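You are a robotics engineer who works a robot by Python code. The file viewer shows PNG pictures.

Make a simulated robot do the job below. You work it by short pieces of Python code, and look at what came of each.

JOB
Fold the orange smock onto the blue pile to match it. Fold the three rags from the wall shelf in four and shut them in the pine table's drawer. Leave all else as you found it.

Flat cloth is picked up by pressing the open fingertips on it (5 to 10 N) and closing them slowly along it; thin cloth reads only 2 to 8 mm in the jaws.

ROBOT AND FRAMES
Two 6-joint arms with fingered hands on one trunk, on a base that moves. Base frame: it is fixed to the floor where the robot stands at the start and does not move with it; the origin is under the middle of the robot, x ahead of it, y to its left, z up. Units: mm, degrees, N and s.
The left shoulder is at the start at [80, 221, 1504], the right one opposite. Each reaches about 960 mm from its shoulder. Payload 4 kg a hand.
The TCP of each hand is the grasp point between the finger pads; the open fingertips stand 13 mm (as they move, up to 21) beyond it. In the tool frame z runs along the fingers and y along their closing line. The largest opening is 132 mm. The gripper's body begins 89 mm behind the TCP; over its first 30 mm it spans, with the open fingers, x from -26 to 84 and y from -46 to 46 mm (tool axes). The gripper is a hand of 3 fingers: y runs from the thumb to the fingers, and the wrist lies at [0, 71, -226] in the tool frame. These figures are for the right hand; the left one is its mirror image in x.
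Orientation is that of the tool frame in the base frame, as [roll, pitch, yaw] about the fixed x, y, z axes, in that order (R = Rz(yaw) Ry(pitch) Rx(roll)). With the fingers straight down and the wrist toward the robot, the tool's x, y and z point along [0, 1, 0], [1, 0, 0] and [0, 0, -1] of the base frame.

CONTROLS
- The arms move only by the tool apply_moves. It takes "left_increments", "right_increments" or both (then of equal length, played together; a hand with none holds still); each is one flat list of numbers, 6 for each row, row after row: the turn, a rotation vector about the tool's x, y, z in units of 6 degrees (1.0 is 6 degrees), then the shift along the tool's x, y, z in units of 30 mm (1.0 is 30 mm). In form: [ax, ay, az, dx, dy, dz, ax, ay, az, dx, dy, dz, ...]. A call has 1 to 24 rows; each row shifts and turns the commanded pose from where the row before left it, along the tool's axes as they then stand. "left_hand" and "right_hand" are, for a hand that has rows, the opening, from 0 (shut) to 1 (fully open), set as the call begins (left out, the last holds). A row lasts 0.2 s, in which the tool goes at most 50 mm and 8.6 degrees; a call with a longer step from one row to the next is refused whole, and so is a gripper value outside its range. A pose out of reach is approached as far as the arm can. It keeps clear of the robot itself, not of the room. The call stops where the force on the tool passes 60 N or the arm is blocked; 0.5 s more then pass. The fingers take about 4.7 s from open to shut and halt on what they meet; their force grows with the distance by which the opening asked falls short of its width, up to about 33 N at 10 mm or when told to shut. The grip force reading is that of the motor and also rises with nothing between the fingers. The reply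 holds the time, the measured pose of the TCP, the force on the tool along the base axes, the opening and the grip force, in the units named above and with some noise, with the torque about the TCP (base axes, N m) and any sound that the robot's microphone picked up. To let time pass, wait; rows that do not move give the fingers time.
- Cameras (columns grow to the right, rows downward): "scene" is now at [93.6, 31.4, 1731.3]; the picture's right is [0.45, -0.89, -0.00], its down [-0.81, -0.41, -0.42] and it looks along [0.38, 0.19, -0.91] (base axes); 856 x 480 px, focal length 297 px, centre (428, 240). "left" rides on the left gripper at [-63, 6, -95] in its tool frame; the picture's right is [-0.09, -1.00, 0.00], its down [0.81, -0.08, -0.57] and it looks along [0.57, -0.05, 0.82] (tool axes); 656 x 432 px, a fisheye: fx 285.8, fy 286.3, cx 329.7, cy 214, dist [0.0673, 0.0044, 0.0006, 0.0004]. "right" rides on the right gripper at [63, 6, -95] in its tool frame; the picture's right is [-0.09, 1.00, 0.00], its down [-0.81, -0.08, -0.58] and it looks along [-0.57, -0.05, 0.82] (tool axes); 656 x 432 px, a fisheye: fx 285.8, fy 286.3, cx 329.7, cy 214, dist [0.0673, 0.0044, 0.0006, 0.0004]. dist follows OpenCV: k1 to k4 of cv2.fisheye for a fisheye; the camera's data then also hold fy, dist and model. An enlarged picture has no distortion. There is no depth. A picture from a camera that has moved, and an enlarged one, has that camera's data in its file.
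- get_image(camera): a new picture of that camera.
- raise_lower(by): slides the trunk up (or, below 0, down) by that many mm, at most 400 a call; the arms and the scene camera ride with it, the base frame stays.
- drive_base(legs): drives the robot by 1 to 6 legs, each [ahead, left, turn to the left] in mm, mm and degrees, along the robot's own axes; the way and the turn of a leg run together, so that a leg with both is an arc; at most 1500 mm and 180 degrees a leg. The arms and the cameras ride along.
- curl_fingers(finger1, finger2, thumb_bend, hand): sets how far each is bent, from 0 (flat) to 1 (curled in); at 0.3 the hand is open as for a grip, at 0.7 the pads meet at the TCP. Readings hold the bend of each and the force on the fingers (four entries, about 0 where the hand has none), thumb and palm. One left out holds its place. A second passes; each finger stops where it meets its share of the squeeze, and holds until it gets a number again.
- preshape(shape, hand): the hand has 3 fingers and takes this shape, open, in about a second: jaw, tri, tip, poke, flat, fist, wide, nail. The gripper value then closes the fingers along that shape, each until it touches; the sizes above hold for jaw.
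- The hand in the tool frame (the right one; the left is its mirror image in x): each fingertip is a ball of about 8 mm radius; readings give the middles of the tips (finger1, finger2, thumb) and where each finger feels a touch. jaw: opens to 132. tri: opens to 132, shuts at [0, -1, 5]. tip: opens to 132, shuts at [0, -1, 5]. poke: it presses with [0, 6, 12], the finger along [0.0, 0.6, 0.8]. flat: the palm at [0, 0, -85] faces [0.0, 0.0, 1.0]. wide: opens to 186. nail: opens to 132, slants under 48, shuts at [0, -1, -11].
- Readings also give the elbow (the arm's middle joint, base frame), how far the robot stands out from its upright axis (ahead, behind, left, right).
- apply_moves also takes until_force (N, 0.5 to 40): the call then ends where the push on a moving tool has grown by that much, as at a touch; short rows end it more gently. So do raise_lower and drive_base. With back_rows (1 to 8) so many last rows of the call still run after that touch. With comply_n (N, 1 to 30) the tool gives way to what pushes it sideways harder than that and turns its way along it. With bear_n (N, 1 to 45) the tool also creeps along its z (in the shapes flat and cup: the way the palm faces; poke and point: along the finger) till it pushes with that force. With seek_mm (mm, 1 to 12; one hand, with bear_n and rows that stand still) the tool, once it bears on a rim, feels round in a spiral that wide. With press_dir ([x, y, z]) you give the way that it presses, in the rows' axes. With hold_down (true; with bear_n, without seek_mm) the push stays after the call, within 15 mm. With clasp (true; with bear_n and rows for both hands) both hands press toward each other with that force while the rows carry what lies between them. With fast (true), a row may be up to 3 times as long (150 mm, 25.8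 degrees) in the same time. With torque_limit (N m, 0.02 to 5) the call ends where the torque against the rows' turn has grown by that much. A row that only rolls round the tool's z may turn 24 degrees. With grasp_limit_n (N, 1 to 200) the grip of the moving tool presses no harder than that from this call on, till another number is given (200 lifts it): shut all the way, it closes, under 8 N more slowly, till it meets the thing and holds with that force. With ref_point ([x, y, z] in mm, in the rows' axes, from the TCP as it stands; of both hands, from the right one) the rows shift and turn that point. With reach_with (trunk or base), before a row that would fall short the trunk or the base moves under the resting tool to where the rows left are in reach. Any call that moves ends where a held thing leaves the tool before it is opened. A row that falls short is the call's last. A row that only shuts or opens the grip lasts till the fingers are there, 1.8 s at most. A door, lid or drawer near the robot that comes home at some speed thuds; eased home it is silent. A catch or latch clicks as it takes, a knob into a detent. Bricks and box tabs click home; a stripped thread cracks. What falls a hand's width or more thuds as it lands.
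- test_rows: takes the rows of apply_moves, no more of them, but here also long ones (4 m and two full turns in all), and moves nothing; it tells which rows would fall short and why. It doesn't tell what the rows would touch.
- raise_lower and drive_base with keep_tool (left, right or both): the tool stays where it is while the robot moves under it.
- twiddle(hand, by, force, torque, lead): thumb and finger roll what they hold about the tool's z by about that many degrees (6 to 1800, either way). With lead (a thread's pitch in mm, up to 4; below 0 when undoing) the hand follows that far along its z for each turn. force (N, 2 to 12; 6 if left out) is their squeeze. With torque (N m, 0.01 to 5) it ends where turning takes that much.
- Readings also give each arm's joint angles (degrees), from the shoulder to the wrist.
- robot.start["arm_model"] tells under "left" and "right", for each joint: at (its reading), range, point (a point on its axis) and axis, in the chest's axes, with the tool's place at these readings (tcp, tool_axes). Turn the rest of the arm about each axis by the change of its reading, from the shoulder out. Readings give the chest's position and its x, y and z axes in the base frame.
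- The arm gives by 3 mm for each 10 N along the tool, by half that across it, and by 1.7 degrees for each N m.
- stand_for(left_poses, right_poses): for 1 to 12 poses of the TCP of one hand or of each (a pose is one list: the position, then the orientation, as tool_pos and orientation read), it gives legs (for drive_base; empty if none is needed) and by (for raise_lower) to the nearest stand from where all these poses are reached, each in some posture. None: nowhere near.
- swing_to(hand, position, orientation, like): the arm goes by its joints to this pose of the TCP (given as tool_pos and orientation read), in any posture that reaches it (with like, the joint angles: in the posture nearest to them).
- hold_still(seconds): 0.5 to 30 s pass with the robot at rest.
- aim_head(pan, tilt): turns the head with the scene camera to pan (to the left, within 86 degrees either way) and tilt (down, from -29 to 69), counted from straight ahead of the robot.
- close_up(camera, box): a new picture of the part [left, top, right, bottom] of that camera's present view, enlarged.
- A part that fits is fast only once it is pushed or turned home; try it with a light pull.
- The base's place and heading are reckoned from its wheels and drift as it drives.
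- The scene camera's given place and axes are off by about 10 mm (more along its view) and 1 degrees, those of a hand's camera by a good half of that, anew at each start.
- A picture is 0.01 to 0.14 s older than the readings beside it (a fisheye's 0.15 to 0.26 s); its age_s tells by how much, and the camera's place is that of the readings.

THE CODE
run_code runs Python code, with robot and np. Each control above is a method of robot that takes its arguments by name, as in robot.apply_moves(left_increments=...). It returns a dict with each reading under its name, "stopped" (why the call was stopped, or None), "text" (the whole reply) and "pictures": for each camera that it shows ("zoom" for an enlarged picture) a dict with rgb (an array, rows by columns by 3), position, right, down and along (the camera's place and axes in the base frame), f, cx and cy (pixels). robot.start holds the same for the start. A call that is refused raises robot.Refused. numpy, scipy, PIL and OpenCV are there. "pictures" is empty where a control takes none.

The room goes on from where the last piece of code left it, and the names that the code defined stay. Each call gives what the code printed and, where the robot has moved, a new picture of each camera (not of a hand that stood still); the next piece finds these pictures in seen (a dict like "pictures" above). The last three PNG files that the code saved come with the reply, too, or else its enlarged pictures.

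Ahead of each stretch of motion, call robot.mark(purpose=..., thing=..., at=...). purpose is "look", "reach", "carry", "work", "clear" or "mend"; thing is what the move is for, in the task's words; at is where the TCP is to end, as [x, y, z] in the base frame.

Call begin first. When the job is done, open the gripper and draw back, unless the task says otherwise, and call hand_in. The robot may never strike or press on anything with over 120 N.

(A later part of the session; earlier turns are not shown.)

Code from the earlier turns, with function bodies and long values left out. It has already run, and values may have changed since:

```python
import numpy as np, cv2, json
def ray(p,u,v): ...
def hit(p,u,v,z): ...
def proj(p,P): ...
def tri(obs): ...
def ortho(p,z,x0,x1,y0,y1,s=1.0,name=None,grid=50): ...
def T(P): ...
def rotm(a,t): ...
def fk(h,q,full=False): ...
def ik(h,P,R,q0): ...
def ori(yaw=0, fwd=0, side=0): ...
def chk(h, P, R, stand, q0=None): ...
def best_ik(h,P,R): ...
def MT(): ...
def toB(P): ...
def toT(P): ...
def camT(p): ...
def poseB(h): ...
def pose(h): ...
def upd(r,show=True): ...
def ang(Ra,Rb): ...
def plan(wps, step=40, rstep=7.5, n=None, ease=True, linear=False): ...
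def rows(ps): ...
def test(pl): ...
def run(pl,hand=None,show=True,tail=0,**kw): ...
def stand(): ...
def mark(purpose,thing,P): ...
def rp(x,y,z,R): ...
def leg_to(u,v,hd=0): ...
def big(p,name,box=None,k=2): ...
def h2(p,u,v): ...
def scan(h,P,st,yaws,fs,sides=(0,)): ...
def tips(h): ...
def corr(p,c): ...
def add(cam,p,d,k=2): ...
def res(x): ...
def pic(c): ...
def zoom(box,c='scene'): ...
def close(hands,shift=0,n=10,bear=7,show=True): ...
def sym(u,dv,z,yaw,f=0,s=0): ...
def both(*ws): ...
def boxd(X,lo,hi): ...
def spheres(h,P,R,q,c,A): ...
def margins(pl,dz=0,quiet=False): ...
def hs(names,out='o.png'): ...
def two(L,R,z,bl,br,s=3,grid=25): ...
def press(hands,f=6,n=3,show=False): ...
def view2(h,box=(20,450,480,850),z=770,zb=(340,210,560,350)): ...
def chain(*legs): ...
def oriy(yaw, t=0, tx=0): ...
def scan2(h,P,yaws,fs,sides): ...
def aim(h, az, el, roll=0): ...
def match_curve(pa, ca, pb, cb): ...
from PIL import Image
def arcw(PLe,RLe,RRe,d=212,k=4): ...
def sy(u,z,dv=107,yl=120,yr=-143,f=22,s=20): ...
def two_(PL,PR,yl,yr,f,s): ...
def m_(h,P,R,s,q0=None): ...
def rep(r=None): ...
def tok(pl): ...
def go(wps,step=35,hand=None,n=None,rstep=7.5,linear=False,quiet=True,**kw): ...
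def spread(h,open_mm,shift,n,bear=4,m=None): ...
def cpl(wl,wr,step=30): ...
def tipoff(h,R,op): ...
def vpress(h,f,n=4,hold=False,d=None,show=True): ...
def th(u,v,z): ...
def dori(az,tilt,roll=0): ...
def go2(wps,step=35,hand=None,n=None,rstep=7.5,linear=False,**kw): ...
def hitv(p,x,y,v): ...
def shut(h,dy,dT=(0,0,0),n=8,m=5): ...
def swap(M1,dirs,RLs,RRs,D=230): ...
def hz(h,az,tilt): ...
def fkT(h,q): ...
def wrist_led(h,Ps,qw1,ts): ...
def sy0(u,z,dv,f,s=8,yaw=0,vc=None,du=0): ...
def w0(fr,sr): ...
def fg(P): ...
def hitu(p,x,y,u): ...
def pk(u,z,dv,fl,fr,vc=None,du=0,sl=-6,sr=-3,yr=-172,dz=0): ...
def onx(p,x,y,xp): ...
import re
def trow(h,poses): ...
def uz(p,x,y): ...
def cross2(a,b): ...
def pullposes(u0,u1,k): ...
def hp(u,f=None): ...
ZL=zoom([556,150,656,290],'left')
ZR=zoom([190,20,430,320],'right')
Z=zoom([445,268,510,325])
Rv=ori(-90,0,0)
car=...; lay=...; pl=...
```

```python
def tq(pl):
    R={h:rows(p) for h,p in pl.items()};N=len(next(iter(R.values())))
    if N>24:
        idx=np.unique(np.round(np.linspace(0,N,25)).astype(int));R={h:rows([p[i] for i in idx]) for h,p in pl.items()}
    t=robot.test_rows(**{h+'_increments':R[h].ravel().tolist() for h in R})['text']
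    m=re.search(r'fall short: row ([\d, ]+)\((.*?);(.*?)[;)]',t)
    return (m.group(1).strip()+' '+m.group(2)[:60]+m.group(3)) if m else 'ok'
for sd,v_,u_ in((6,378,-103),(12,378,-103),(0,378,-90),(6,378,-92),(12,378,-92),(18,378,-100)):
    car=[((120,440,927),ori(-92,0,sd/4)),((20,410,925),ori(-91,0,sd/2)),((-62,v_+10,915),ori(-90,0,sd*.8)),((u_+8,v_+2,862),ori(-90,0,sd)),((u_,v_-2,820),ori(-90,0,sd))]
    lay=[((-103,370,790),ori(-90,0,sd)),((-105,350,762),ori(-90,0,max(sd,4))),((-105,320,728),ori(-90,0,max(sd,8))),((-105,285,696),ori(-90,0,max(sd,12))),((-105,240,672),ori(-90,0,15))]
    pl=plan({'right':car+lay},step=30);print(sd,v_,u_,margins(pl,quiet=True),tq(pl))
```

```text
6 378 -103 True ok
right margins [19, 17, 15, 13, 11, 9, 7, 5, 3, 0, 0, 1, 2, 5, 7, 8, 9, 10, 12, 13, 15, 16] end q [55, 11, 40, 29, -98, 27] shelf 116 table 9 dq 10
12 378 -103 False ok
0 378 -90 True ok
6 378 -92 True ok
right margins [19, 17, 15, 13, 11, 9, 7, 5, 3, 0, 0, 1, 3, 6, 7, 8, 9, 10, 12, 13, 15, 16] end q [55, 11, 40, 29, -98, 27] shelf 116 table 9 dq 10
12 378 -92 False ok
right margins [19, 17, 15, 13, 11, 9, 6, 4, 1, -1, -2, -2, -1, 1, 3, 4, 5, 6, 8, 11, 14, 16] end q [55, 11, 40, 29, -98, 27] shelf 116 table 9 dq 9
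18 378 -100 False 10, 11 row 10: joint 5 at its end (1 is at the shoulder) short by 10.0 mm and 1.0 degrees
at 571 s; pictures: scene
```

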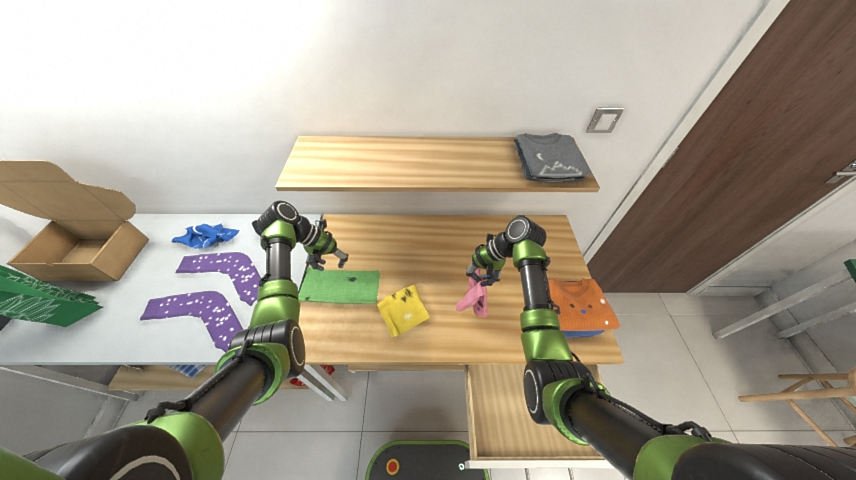

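```python
sd,v_,u_=4,380,-97
car=[((120,440,927),ori(-92,0,sd/4)),((20,410,926),ori(-91,0,sd/2)),((-62,v_+10,916),ori(-90,0,sd*.8)),((u_+8,v_+2,862),ori(-90,0,sd)),((u_,v_-2,818),ori(-90,0,sd))]
mark('carry','pink rag',(-105,240,672))
r=go({'right':car},step=30)
R=pic('right');Z=zoom([455,350,635,475]);Image.fromarray(Z['rgb']).save('z.png')
```

```text
t 574.5 stopped: None | base [74.1, 502.6, 9.9] chest z 1480.0 {}
  left [248.2 925.7 931.2] z [ 0.07 -0.   -1.  ] y [ 0.  1. -0.] F [0.4 0.5 0.3] w 39.7 gf 0.1 ff [0.0, 0.1, 0.0, 0.0, 0.1, 0.0] q [16, 30, 0, 63, 40, -100, 77]
  right [-97.6 377.  818.9] z [-0.    0.07 -1.  ] y [ 0.   -1.   -0.07] F [-0.4 -0.3 -0.4] w 5.3 gf 33.3 ff [0.1, 0.1, 0.1, 0.0, 0.0, 0.0] q [27, -21, 0, 105, 40, -103, 66]
at 575 s; pictures: scene, right, z.png
```

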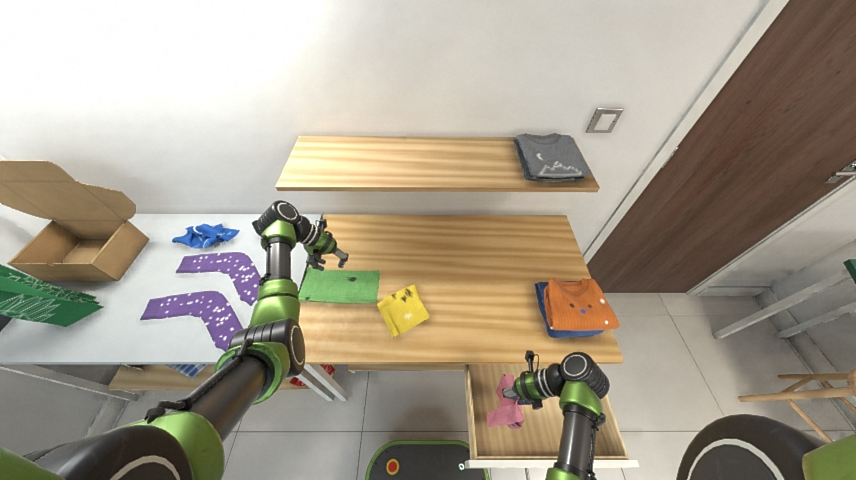

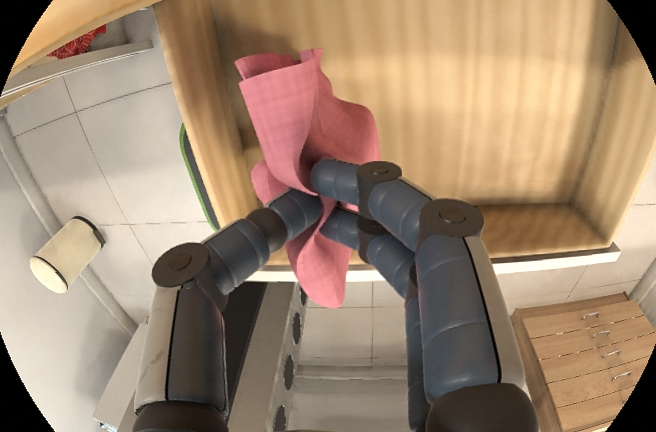

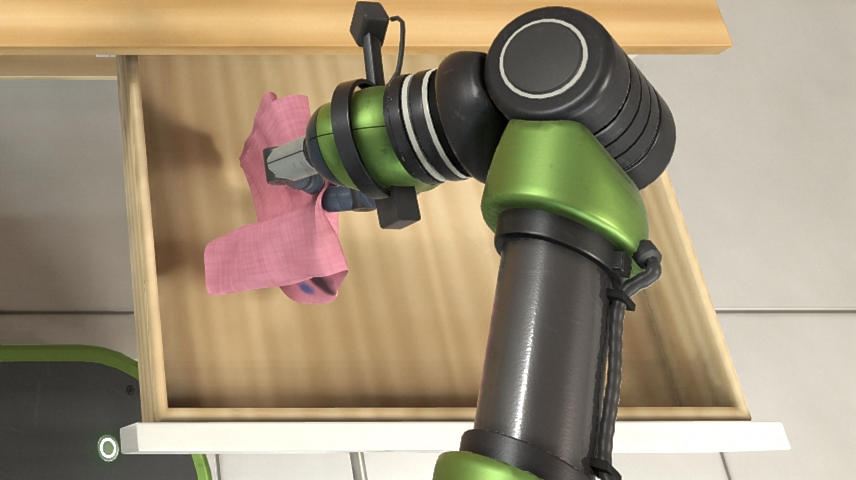

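```python
print('top corner FR',tri([(R,607,242),(Z,734,407)]))
print('floor corner by u',hitu(R,571,204,-224),hitu(R,490,207,-224),'by v',hitv(R,571,204,89),hitv(R,614,70,89),hitv(R,243,150,488),hitv(R,218,50,488))
print('scene floor line',hitv(Z,686,400,89),hitv(Z,655,315,89))
def vz(p,x,y):
    d=ray(p,x,y);o=np.array(p['position']);return o[[1,2]],d[[1,2]]
print(cross2(vz(Z,670,357),vz(R,597,140)))
ZR=zoom([470,120,656,290],'right');Image.fromarray(ZR['rgb']).save('zr.png')
```

```text
top corner FR (array([-221.61452384,   88.21060485,  723.91689207]), [2.808819485676085, 2.8088194856761723])
floor corner by u [-224.    83.   644.7] [-224.   205.9  645.6] by v [-220.   89.  651.] [-52.  89. 653.] [-141.  488.  638.] [-33. 488. 644.]
scene floor line [-217.   89.  657.] [-162.   89.  649.]
[ 91.82730543 658.07201755]
at 575 s; pictures: zr.png
```

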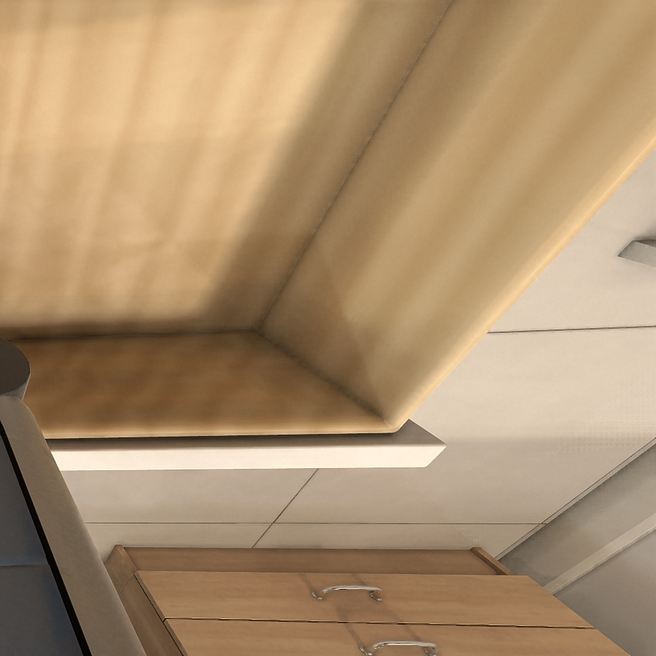

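```python
lay=[((-100,370,797),ori(-90,0,5)),((-103,350,768),ori(-90,0,6)),((-105,321,735),ori(-90,0,9)),((-105,286,704),ori(-90,0,12)),((-105,238,679),ori(-90,0,15))]
r=go({'right':lay},step=15)
R=pic('right');Z=zoom([455,350,635,475]);Image.fromarray(Z['rgb']).save('z.png')
```

```text
t 578.5 stopped: None | base [74.1, 502.6, 9.9] chest z 1479.9 {}
  left [248.2 925.1 931.4] z [ 0.07  0.   -1.  ] y [-0.  1.  0.] F [0.3 0.2 0.6] w 39.7 gf 0.0 ff [0.0, 0.0, 0.0, 0.0, 0.0, 0.0] q [16, 30, 0, 63, 40, -100, 77]
  right [-105.   237.8  678.4] z [ 0.    0.26 -0.97] y [-0.   -0.97 -0.26] F [-0.  -0.8 -0.3] w 5.3 gf 33.1 ff [0.1, 0.1, 0.0, 0.0, 0.0, 0.0] q [55, 10, 0, 43, 29, -100, 28]
at 579 s; pictures: scene, right, z.png
```

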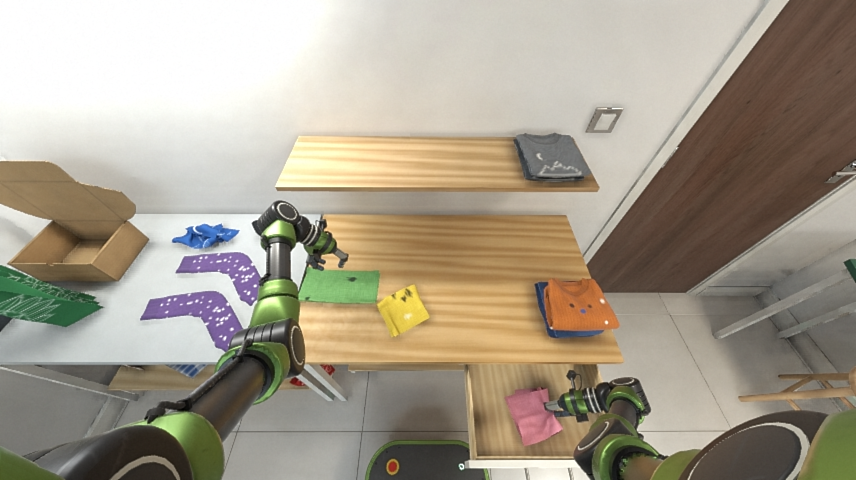

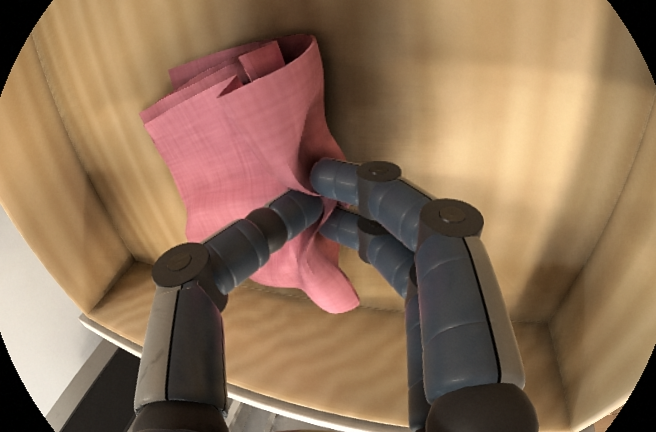

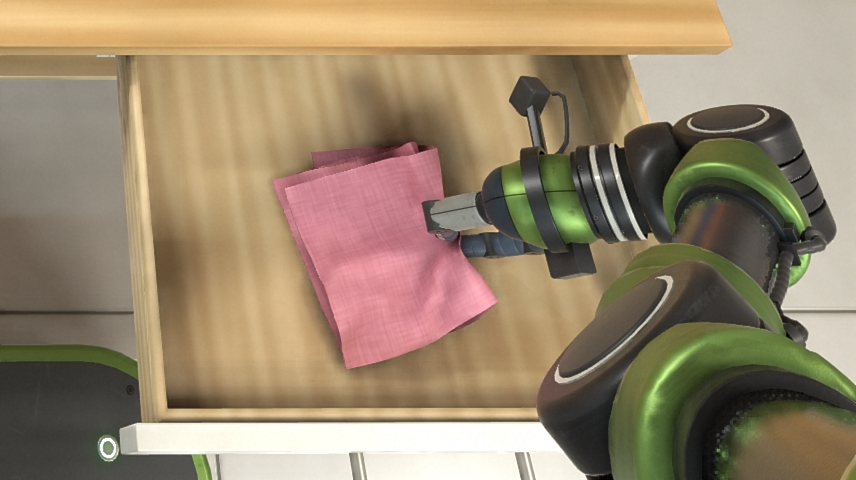

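```python
ZR=zoom([130,10,350,170],'right');Image.fromarray(ZR['rgb']).save('zr.png')
Z=zoom([495,380,575,452]);Image.fromarray(Z['rgb']).save('z.png')
ortho(Z,655,-220,-10,190,400,3.5,'o.png',25);
```

```text
at 579 s; pictures: zr.png, z.png, o.png
```

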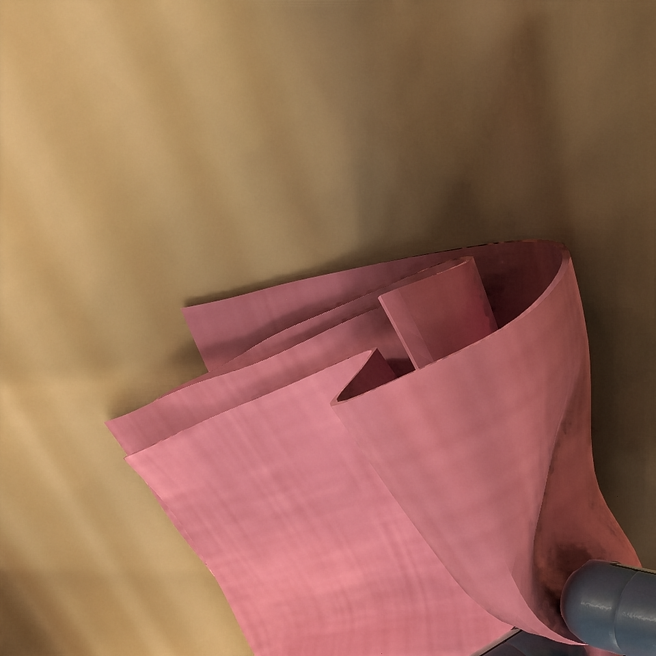

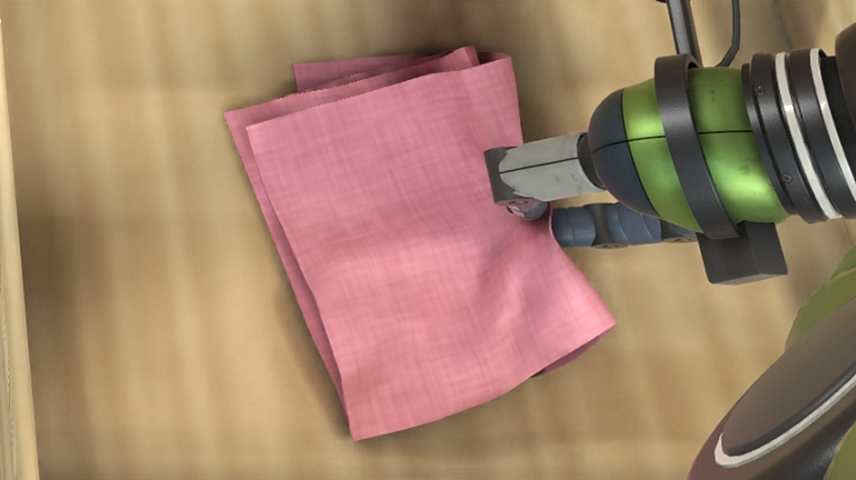

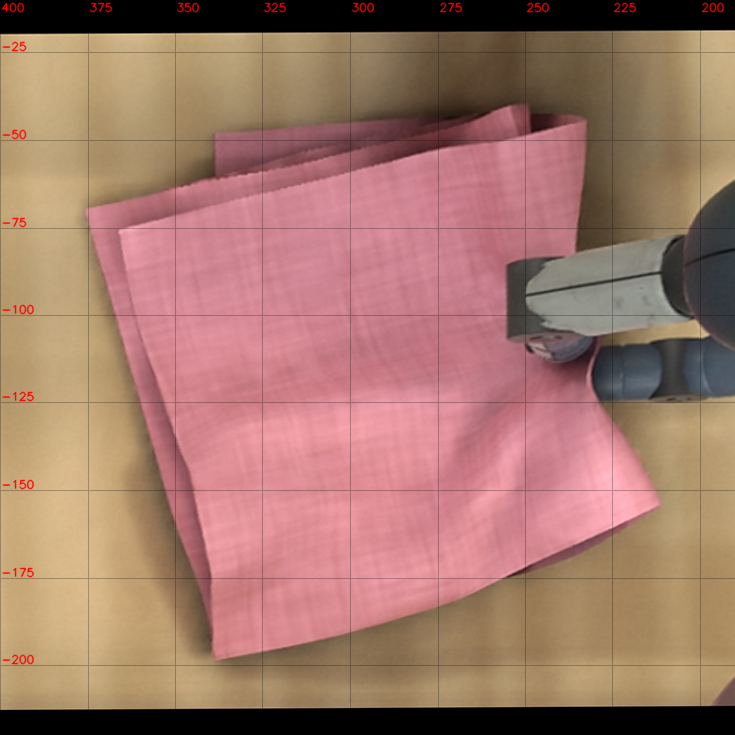

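```python
def ro(yaw,lean,az=None):
    # hand with given yaw whose body leans by lean toward azimuth az
    az=np.radians(yaw if az is None else az);ax=np.array([-np.sin(az),np.cos(az),0])
    return rotm(ax,np.radians(lean))@ori(yaw,0,0)
print(np.round(ro(-90,15)[:,2],2))
w=[((-103,216,680),ro(-105,16,-90)),((-102,192,680),ro(-119,17,-90))]
r=go({'right':w},step=10,rstep=4.5,quiet=False)
ZR=zoom([130,10,400,330],'right');Image.fromarray(ZR['rgb']).save('zr.png')
Z=zoom([505,380,595,452]);Image.fromarray(Z['rgb']).save('z.png')
ortho(Z,655,-220,-10,160,380,3.5,'o.png',25);
```

```text
[-0.    0.26 -0.97]
right margins [15, 15, 16, 17, 18, 19, 21, 22, 22] end q [63, 15, 35, 39, -92, 46] shelf 475 table 11 dq 2
arm-arm 486
t 581.6 stopped: None | base [74.1, 502.6, 9.9] chest z 1479.9 {}
  left [248.3 924.9 931.4] z [ 0.07  0.   -1.  ] y [-0.  1.  0.] F [0.1 0.4 0.4] w 39.7 gf 0.1 ff [0.0, 0.1, 0.1, 0.0, 0.1, 0.0] q [16, 30, 0, 63, 40, -100, 77]
  right [-100.8  191.8  679.8] z [-0.    0.29 -0.96] y [-0.48 -0.84 -0.25] F [-0.5 -0.1 -0.5] w 5.3 gf 33.5 ff [0.0, 0.0, 0.0, 0.0, 0.0, 0.0] q [63, 15, 0, 35, 39, -92, 46]
at 582 s; pictures: scene, right, zr.png, z.png, o.png
```

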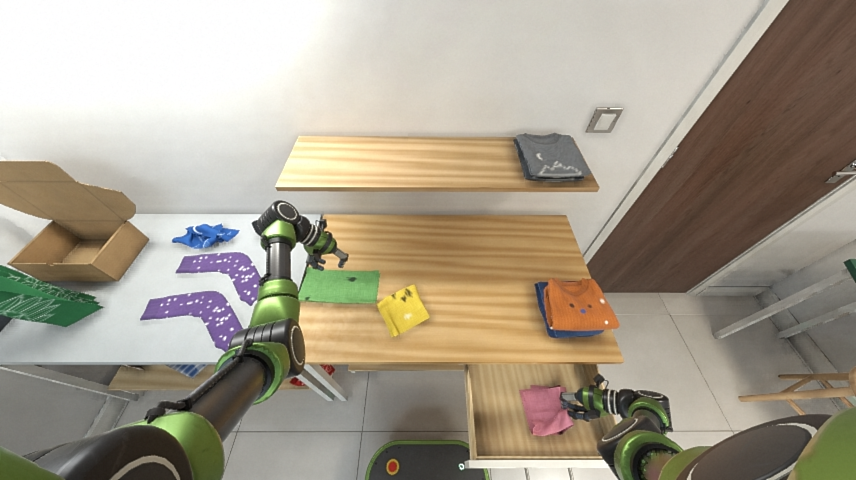

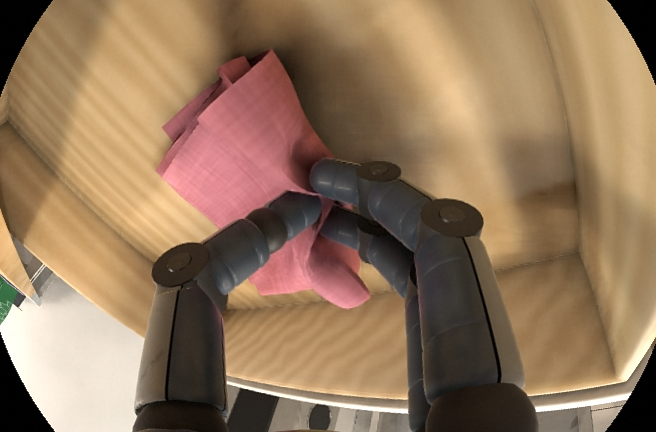

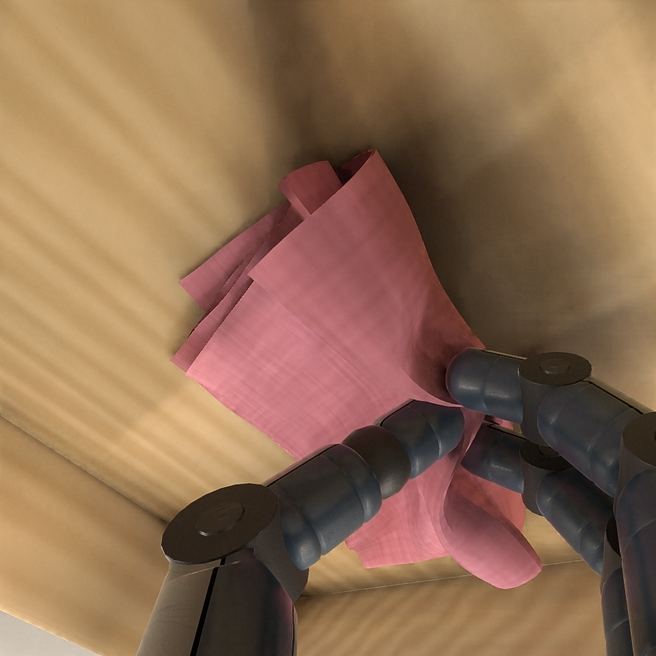

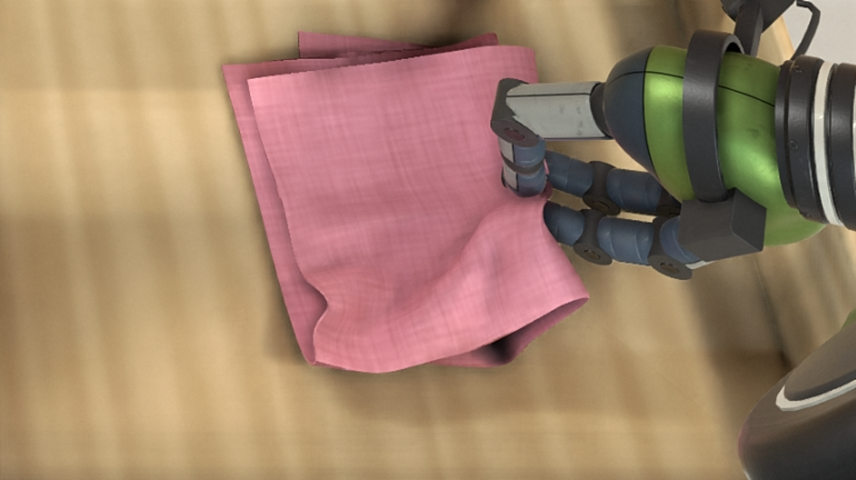

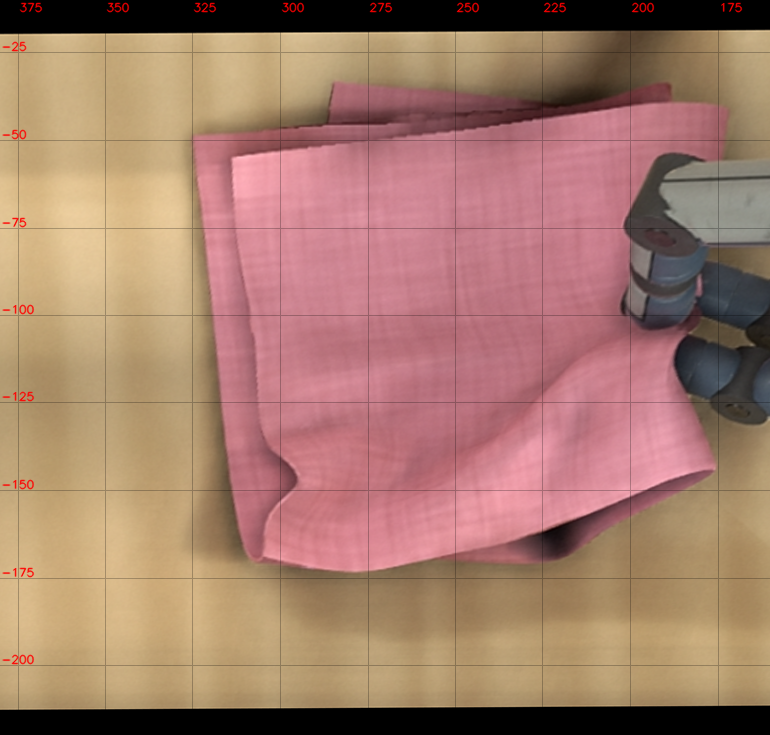

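```python
w=[((-101,172,671),ro(-119,13,-90)),((-101,148,664),ro(-119,8,-90))]
r=go({'right':w},step=7,rstep=4.5,quiet=False,until_force=4)
ZR=zoom([130,10,400,330],'right');Image.fromarray(ZR['rgb']).save('zr.png')
Z=zoom([515,380,605,452]);Image.fromarray(Z['rgb']).save('z.png')
ortho(Z,655,-220,-10,110,330,3.5,'o.png',25);
```

```text
right margins [23, 24, 25, 26, 28, 29, 29, 29, 29] end q [63, 18, 31, 36, -83, 42] shelf 501 table 16 dq 1
arm-arm 517
t 584.2 stopped: None | base [74.1, 502.6, 9.9] chest z 1479.9 {}
  left [248.2 925.  931.4] z [ 0.07  0.   -1.  ] y [-0.  1.  0.] F [0.1 0.2 0.7] w 39.7 gf 0.0 ff [0.0, 0.1, 0.0, 0.1, 0.0, 0.0] q [16, 30, 0, 63, 40, -100, 77]
  right [-101.2  147.9  663.9] z [-0.    0.15 -0.99] y [-0.48 -0.87 -0.13] F [-0.1  0.3 -0.2] w 5.3 gf 33.5 ff [0.0, 0.0, 0.1, 0.0, 0.0, 0.0] q [64, 18, 0, 30, 36, -84, 41]
at 584 s; pictures: scene, right, zr.png, z.png, o.png
```

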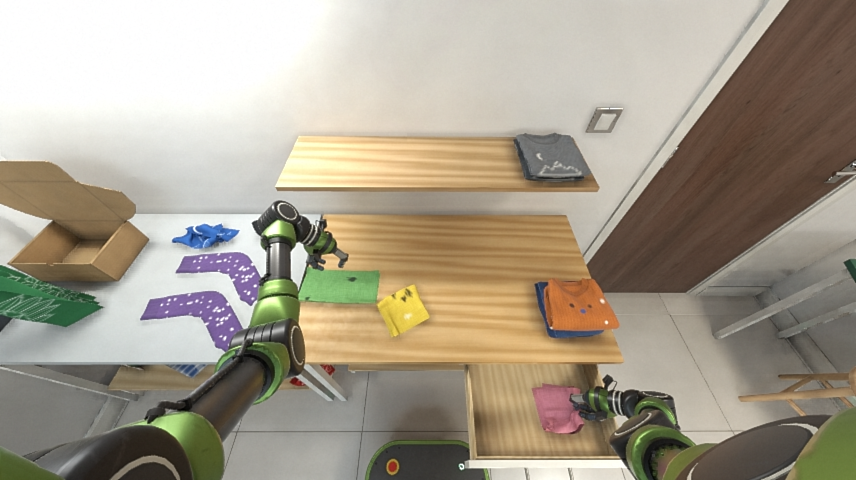

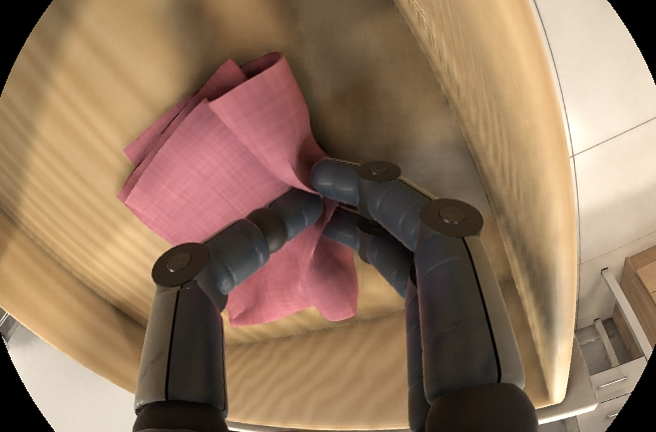

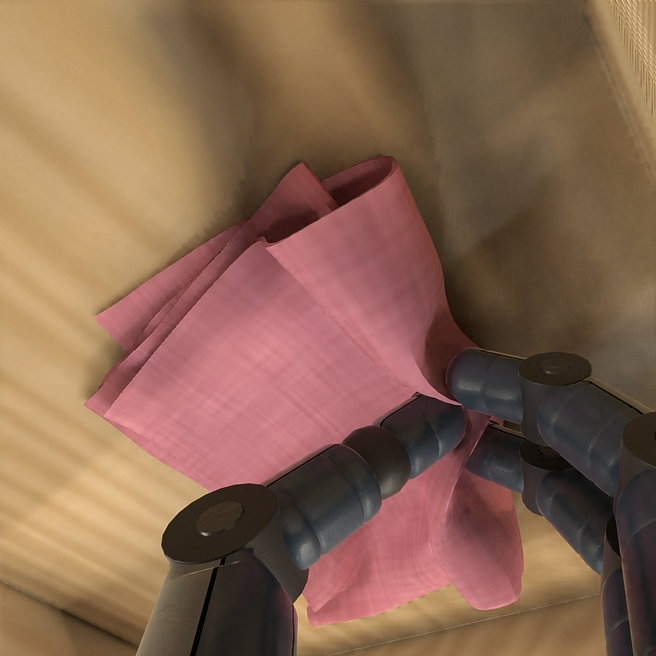

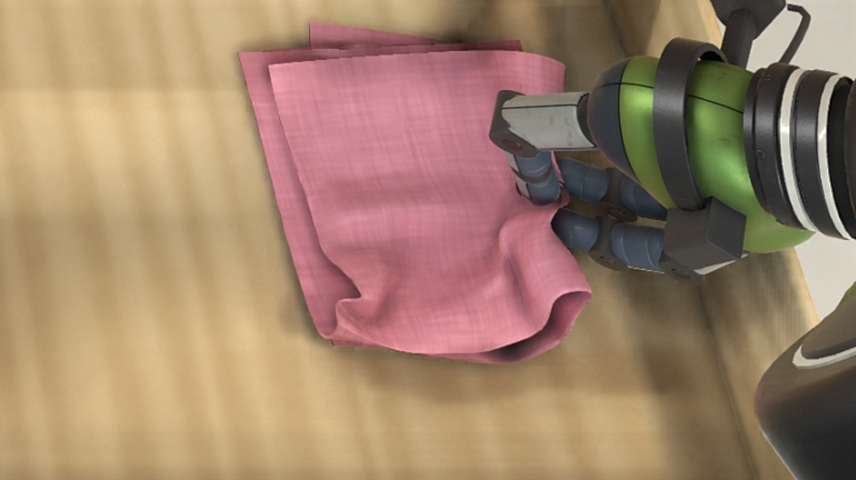

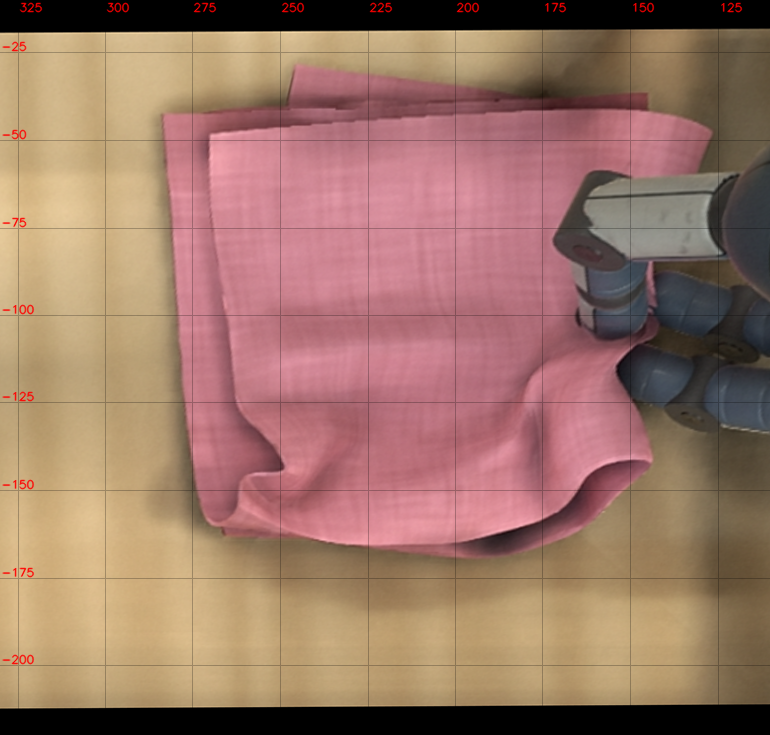

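```python
P,R_=pose('right')
mark('clear','pink rag',P+[0,0,120])
A=np.zeros((6,6));A[:5,3:]=(R_.T@np.array([-2,-7,5.]))/5/30
r=upd(robot.apply_moves(right_increments=A.ravel().tolist(),right_hand=22/132))
ZR=zoom([130,10,400,330],'right');Image.fromarray(ZR['rgb']).save('zr.png')
Z=zoom([515,380,605,452]);Image.fromarray(Z['rgb']).save('z.png')
```

```text
t 585.9 stopped: None | base [74.2, 502.7, 9.9] chest z 1479.9 {}
  left [248.4 925.7 931.1] z [ 0.07  0.   -1.  ] y [-0.  1.  0.] F [0.2 0.7 0.8] w 39.7 gf 0.0 ff [0.0, 0.1, 0.1, 0.0, 0.0, 0.1] q [16, 30, 0, 63, 40, -100, 77]
  right [-103.9  146.7  667.1] z [-0.    0.15 -0.99] y [-0.48 -0.87 -0.13] F [ 2.8  9.8 -2.8] w 22.2 gf 0.1 ff [9.8, 0.0, 0.0, 0.0, 0.0, 0.1] q [64, 18, 0, 32, 35, -85, 42]
at 586 s; pictures: scene, right, zr.png, z.png
```

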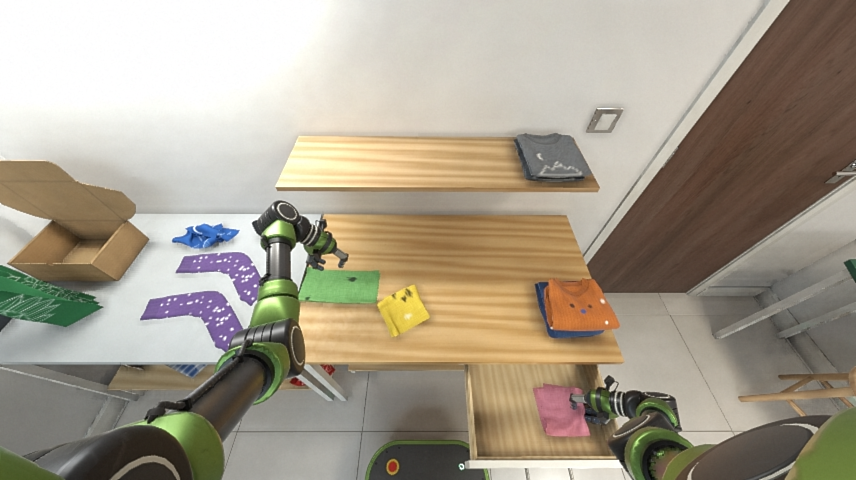

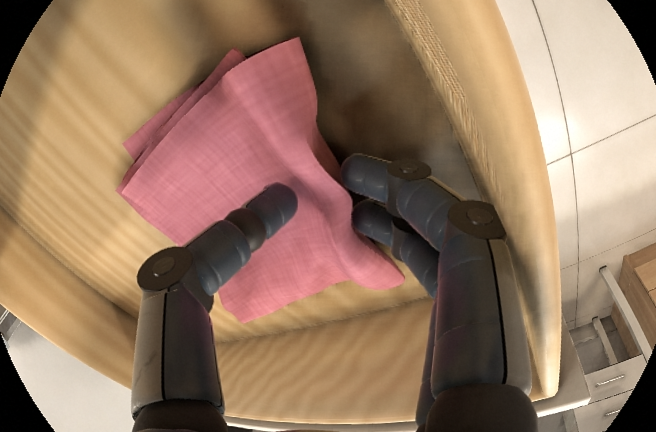

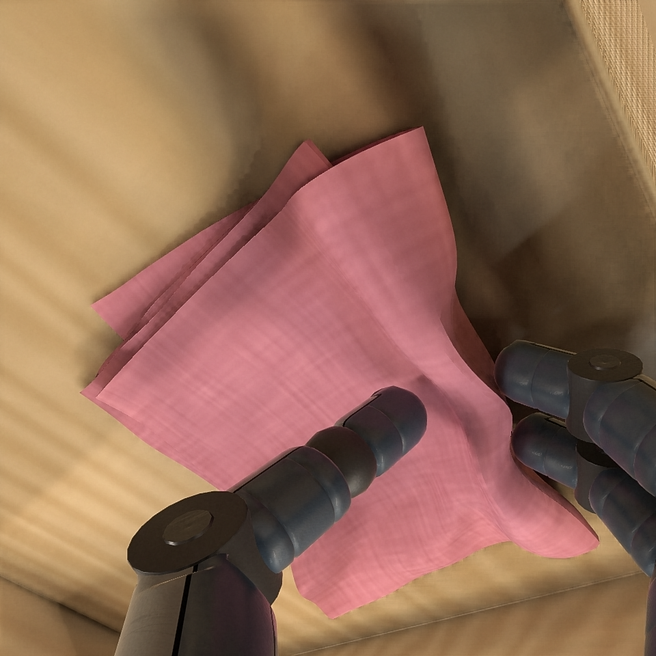

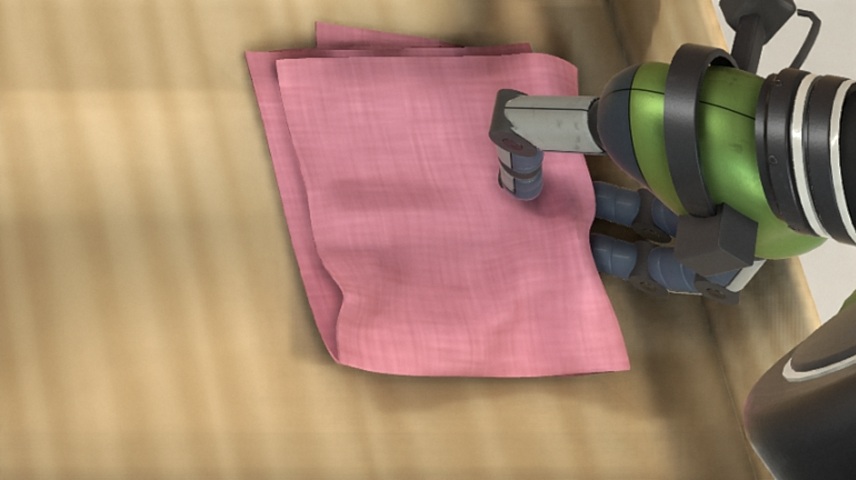

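```python
P,R_=pose('right')
w=[(P+[1,8,8],R_),(P+[1,10,32],ro(-118,5,-90)),(P+[0,12,80],ro(-112,0,-90)),((-115,140,830),ori(-95,8,-8)),((-125,115,885),ori(-80,14,-14))]
r=go({'right':w},step=24,quiet=False)
Z=zoom([515,380,605,452]);Image.fromarray(Z['rgb']).save('z.png')
```

```text
right margins [27, 24, 20, 17, 14, 10, 7, 4, 1, -1, -3, -3] end q [65, -9, 107, 17, -119, 16] shelf 442 table 18 dq 12
arm-arm 416
Traceback (most recent call last):
  File "code272", line 3, in <module>
    r=go({'right':w},step=24,quiet=False)
  File "code129", line 12, in go
    assert margins(pl,quiet=quiet),'path not ok'
           ~~~~~~~^^^^^^^^^^^^^^^^
AssertionError: path not ok
at 586 s; pictures: none, as the robot has not moved
```

```python
w=[(P+[1,8,8],R_),(P+[1,10,32],ro(-118,4,-90)),(P+[0,12,80],ori(-112,3,-3)),((-108,140,815),ori(-100,14,-15)),((-110,115,865),ori(-90,22,-24))]
r=go({'right':w},step=24,quiet=False)
Z=zoom([515,380,605,452]);Image.fromarray(Z['rgb']).save('z.png')
```

```text
right margins [27, 24, 21, 19, 17, 16, 15, 14, 13, 13, 13] end q [67, -15, 108, 23, -101, 15] shelf 451 table 18 dq 13
arm-arm 388
t 588.8 stopped: None | base [74.1, 502.6, 9.9] chest z 1479.9 {}
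  left [248.2 925.4 931.3] z [ 0.07  0.   -1.  ] y [-0.  1.  0.] F [0.3 0.6 0.4] w 39.7 gf 0.1 ff [0.0, 0.0, 0.0, 0.1, 0.1, 0.1] q [16, 30, 0, 63, 40, -100, 77]
  right [-110.6  110.4  867.3] z [ 0.38 -0.38 -0.84] y [-0.01 -0.91  0.41] F [-0.2 -0.9 -2. ] w 23.2 gf 0.0 ff [0.1, 0.0, 0.0, 0.0, 0.0, 0.1] q [68, -15, 0, 108, 23, -102, 14]
at 589 s; pictures: scene, right, z.png
```

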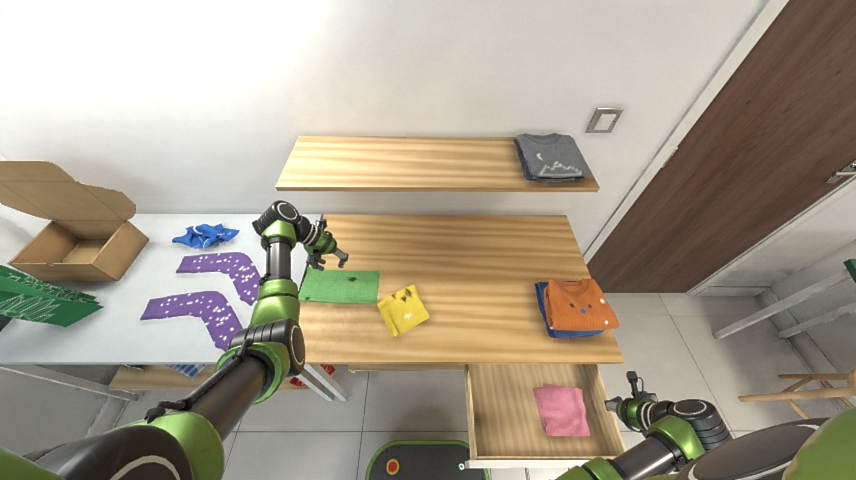

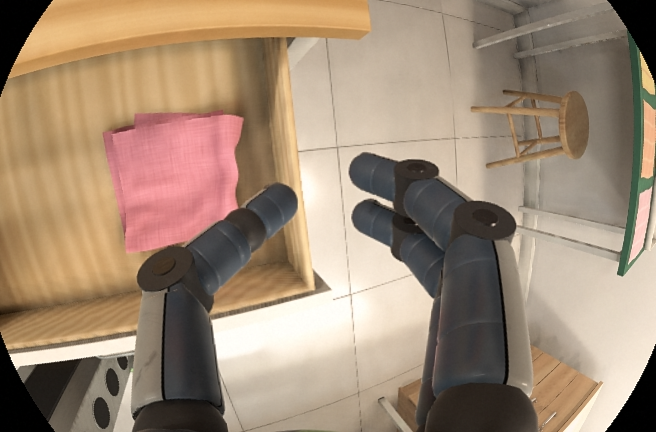

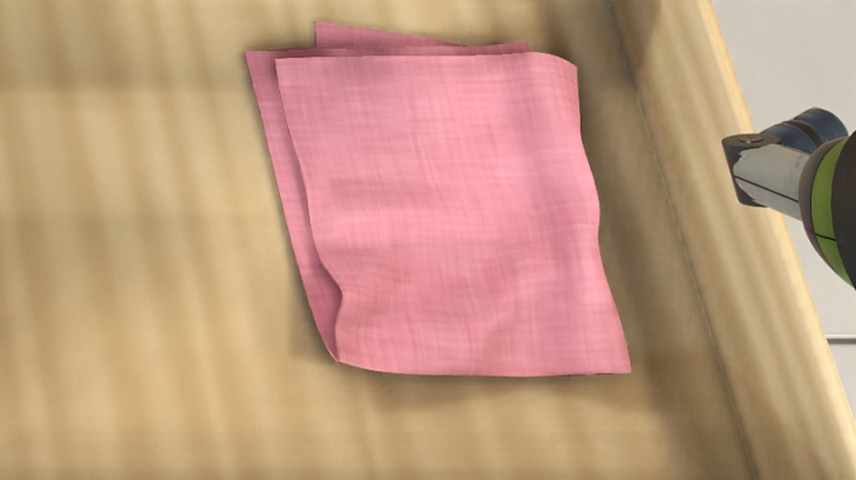

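```python
ortho(Z,653,-200,-10,100,310,3,'/tmp/a.bmp',25)
mark('reach','green rag',(263,935,778))
r=upd(robot.raise_lower(by=-88));st=tuple(stand());print(st)
L=pic('left');ortho(L,765,160,370,770,1100,2.6,'o.png',25)
Z=zoom([275,240,440,335]);ortho(Z,765,60,370,590,1100,1.8,'o2.png',25);
Image.open('/tmp/a.bmp').save('p.png')
```

```text
t 590.5 stopped: None | base [74.2, 502.6, 9.9] chest z 1392.2 {}
  left [248.  925.  843.5] z [ 0.07  0.   -1.  ] y [-0.  1.  0.] F [0.2 0.3 0.3] w 39.7 gf 0.0 ff [0.0, 0.0, 0.0, 0.1, 0.1, 0.0] q [16, 30, 0, 63, 40, -100, 77]
  right [-110.7  110.7  779.6] z [ 0.38 -0.38 -0.84] y [-0.01 -0.91  0.41] F [-0.8 -1.5 -1.2] w 23.2 gf 0.0 ff [0.1, 0.0, 0.0, 0.0, 0.0, 0.0] q [68, -15, 0, 108, 23, -102, 14]
(np.float64(-389.12109286595654), np.float64(615.481072356119), np.float64(1392.2))
at 591 s; pictures: scene, right, left, o.png, o2.png, p.png
```

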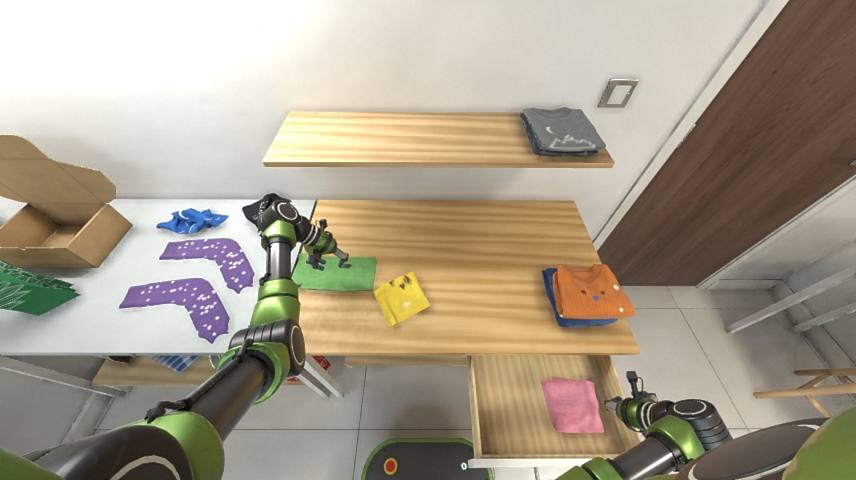

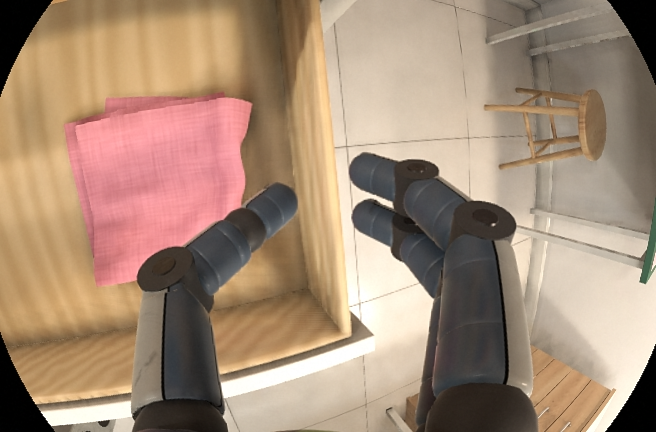

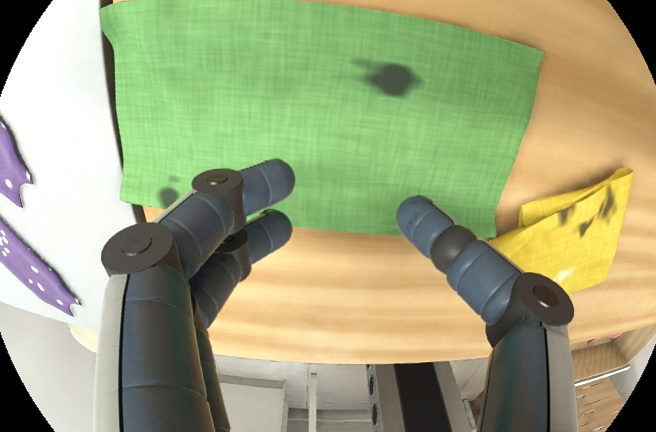

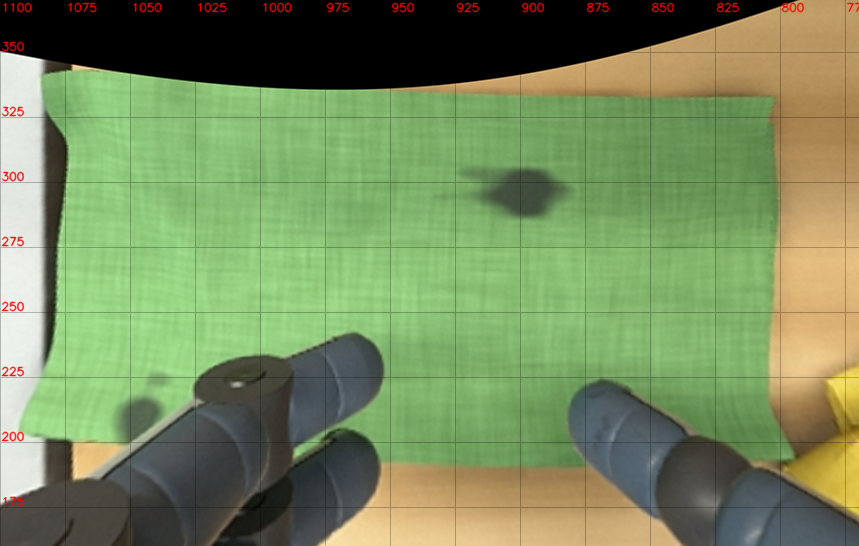

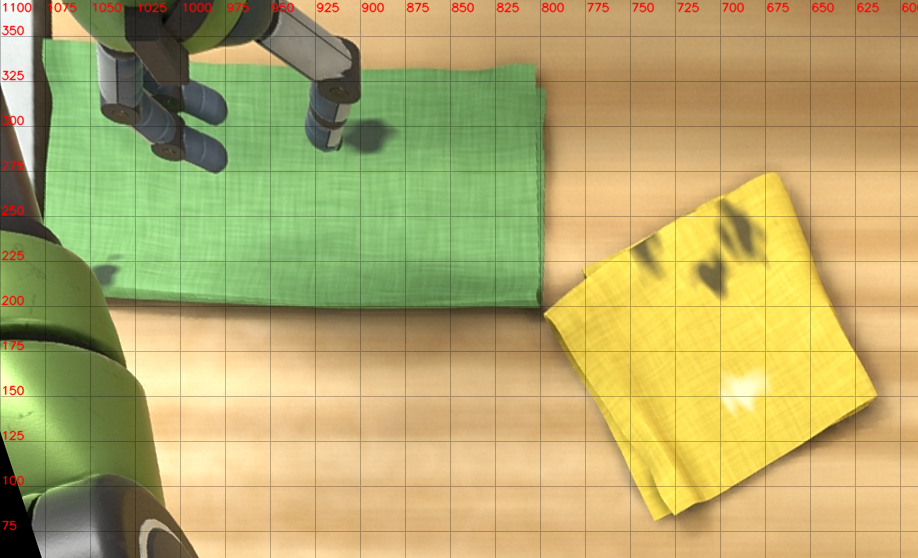

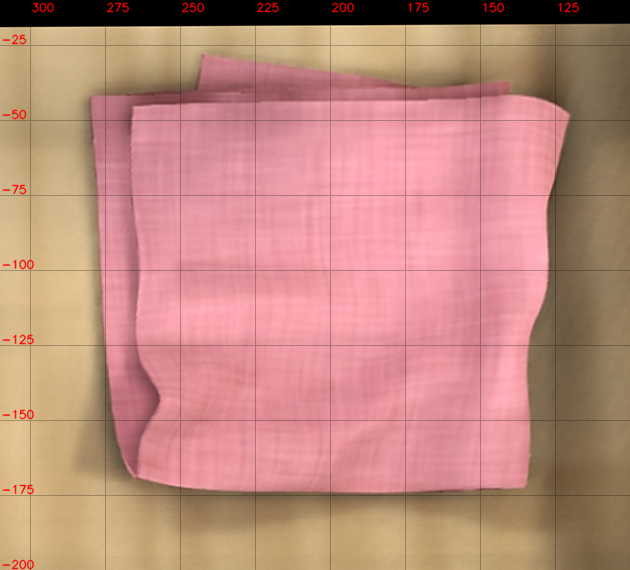

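```python
RG=ori(88.5,0,0)
r=go({'left':[((262,938,805),RG),((266,941,781),RG)]},step=18,quiet=False)
r=press(['left'],7,show=True)
r=close(['left'],0,n=12,bear=8);print(r['left_fingertips'])
Z=zoom([275,230,420,320]);Image.fromarray(Z['rgb']).save('z.png')
```

```text
left margins [16, 17, 20, 24, 23, 16] end q [16, 49, 19, 38, -84, 62] shelf 77 table 42 dq 9
arm-arm 395
t 593.0 stopped: None | base [74.1, 502.6, 9.9] chest z 1392.2 {}
  left [266.3 941.  780.5] z [-0.01 -0.   -1.  ] y [ 0.02  1.   -0.  ] F [0.7 0.9 0.5] w 39.7 gf 0.1 ff [0.1, 0.0, 0.0, 0.0, 0.1, 0.1] q [16, 47, 0, 22, 38, -85, 64]
  right [-110.4  110.6  779.2] z [ 0.38 -0.38 -0.84] y [-0.01 -0.91  0.41] F [-0.4 -1.6 -1.4] w 23.2 gf 0.0 ff [0.0, 0.1, 0.0, 0.0, 0.1, 0.1] q [68, -15, 0, 108, 23, -102, 14]
t 594.1 stopped: None | base [74.1, 502.6, 9.9] chest z 1392.3 {}
  left [266.4 941.4 775.8] z [-0.  0. -1.] y [ 0.02  1.   -0.  ] F [0.7 0.9 5.8] w 40.3 gf 0.1 ff [0.0, 0.1, 0.1, 0.0, 0.0, 0.1] q [16, 51, 0, 13, 38, -81, 60]
  right [-110.8  110.5  779.1] z [ 0.38 -0.38 -0.84] y [-0.01 -0.91  0.41] F [-0.5 -1.5 -1.2] w 23.2 gf 0.0 ff [0.0, 0.1, 0.1, 0.0, 0.0, 0.1] q [68, -15, 0, 107, 23, -102, 14]
t 599.1 stopped: None | base [74.1, 502.6, 9.9] chest z 1392.2 {}
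  left [266.6 942.1 775.8] z [-0. -0. -1.] y [ 0.02  1.   -0.  ] F [0.  2.  8.4] w 1.7 gf 32.6 ff [0.0, 0.0, 0.0, 0.1, 0.0, 0.0] q [16, 51, 0, 12, 38, -81, 60]
  right [-110.8  110.5  779.1] z [ 0.38 -0.38 -0.84] y [-0.01 -0.91  0.41] F [-0.7 -1.7 -1.3] w 23.2 gf 0.0 ff [0.0, 0.0, 0.0, 0.0, 0.1, 0.0] q [68, -15, 0, 107, 23, -102, 14]
[[-11.2, 6.2, 4.4], [12.5, 7.5, 4.6], [0.2, -8.4, 3.0]]
at 599 s; pictures: scene, left, z.png
```

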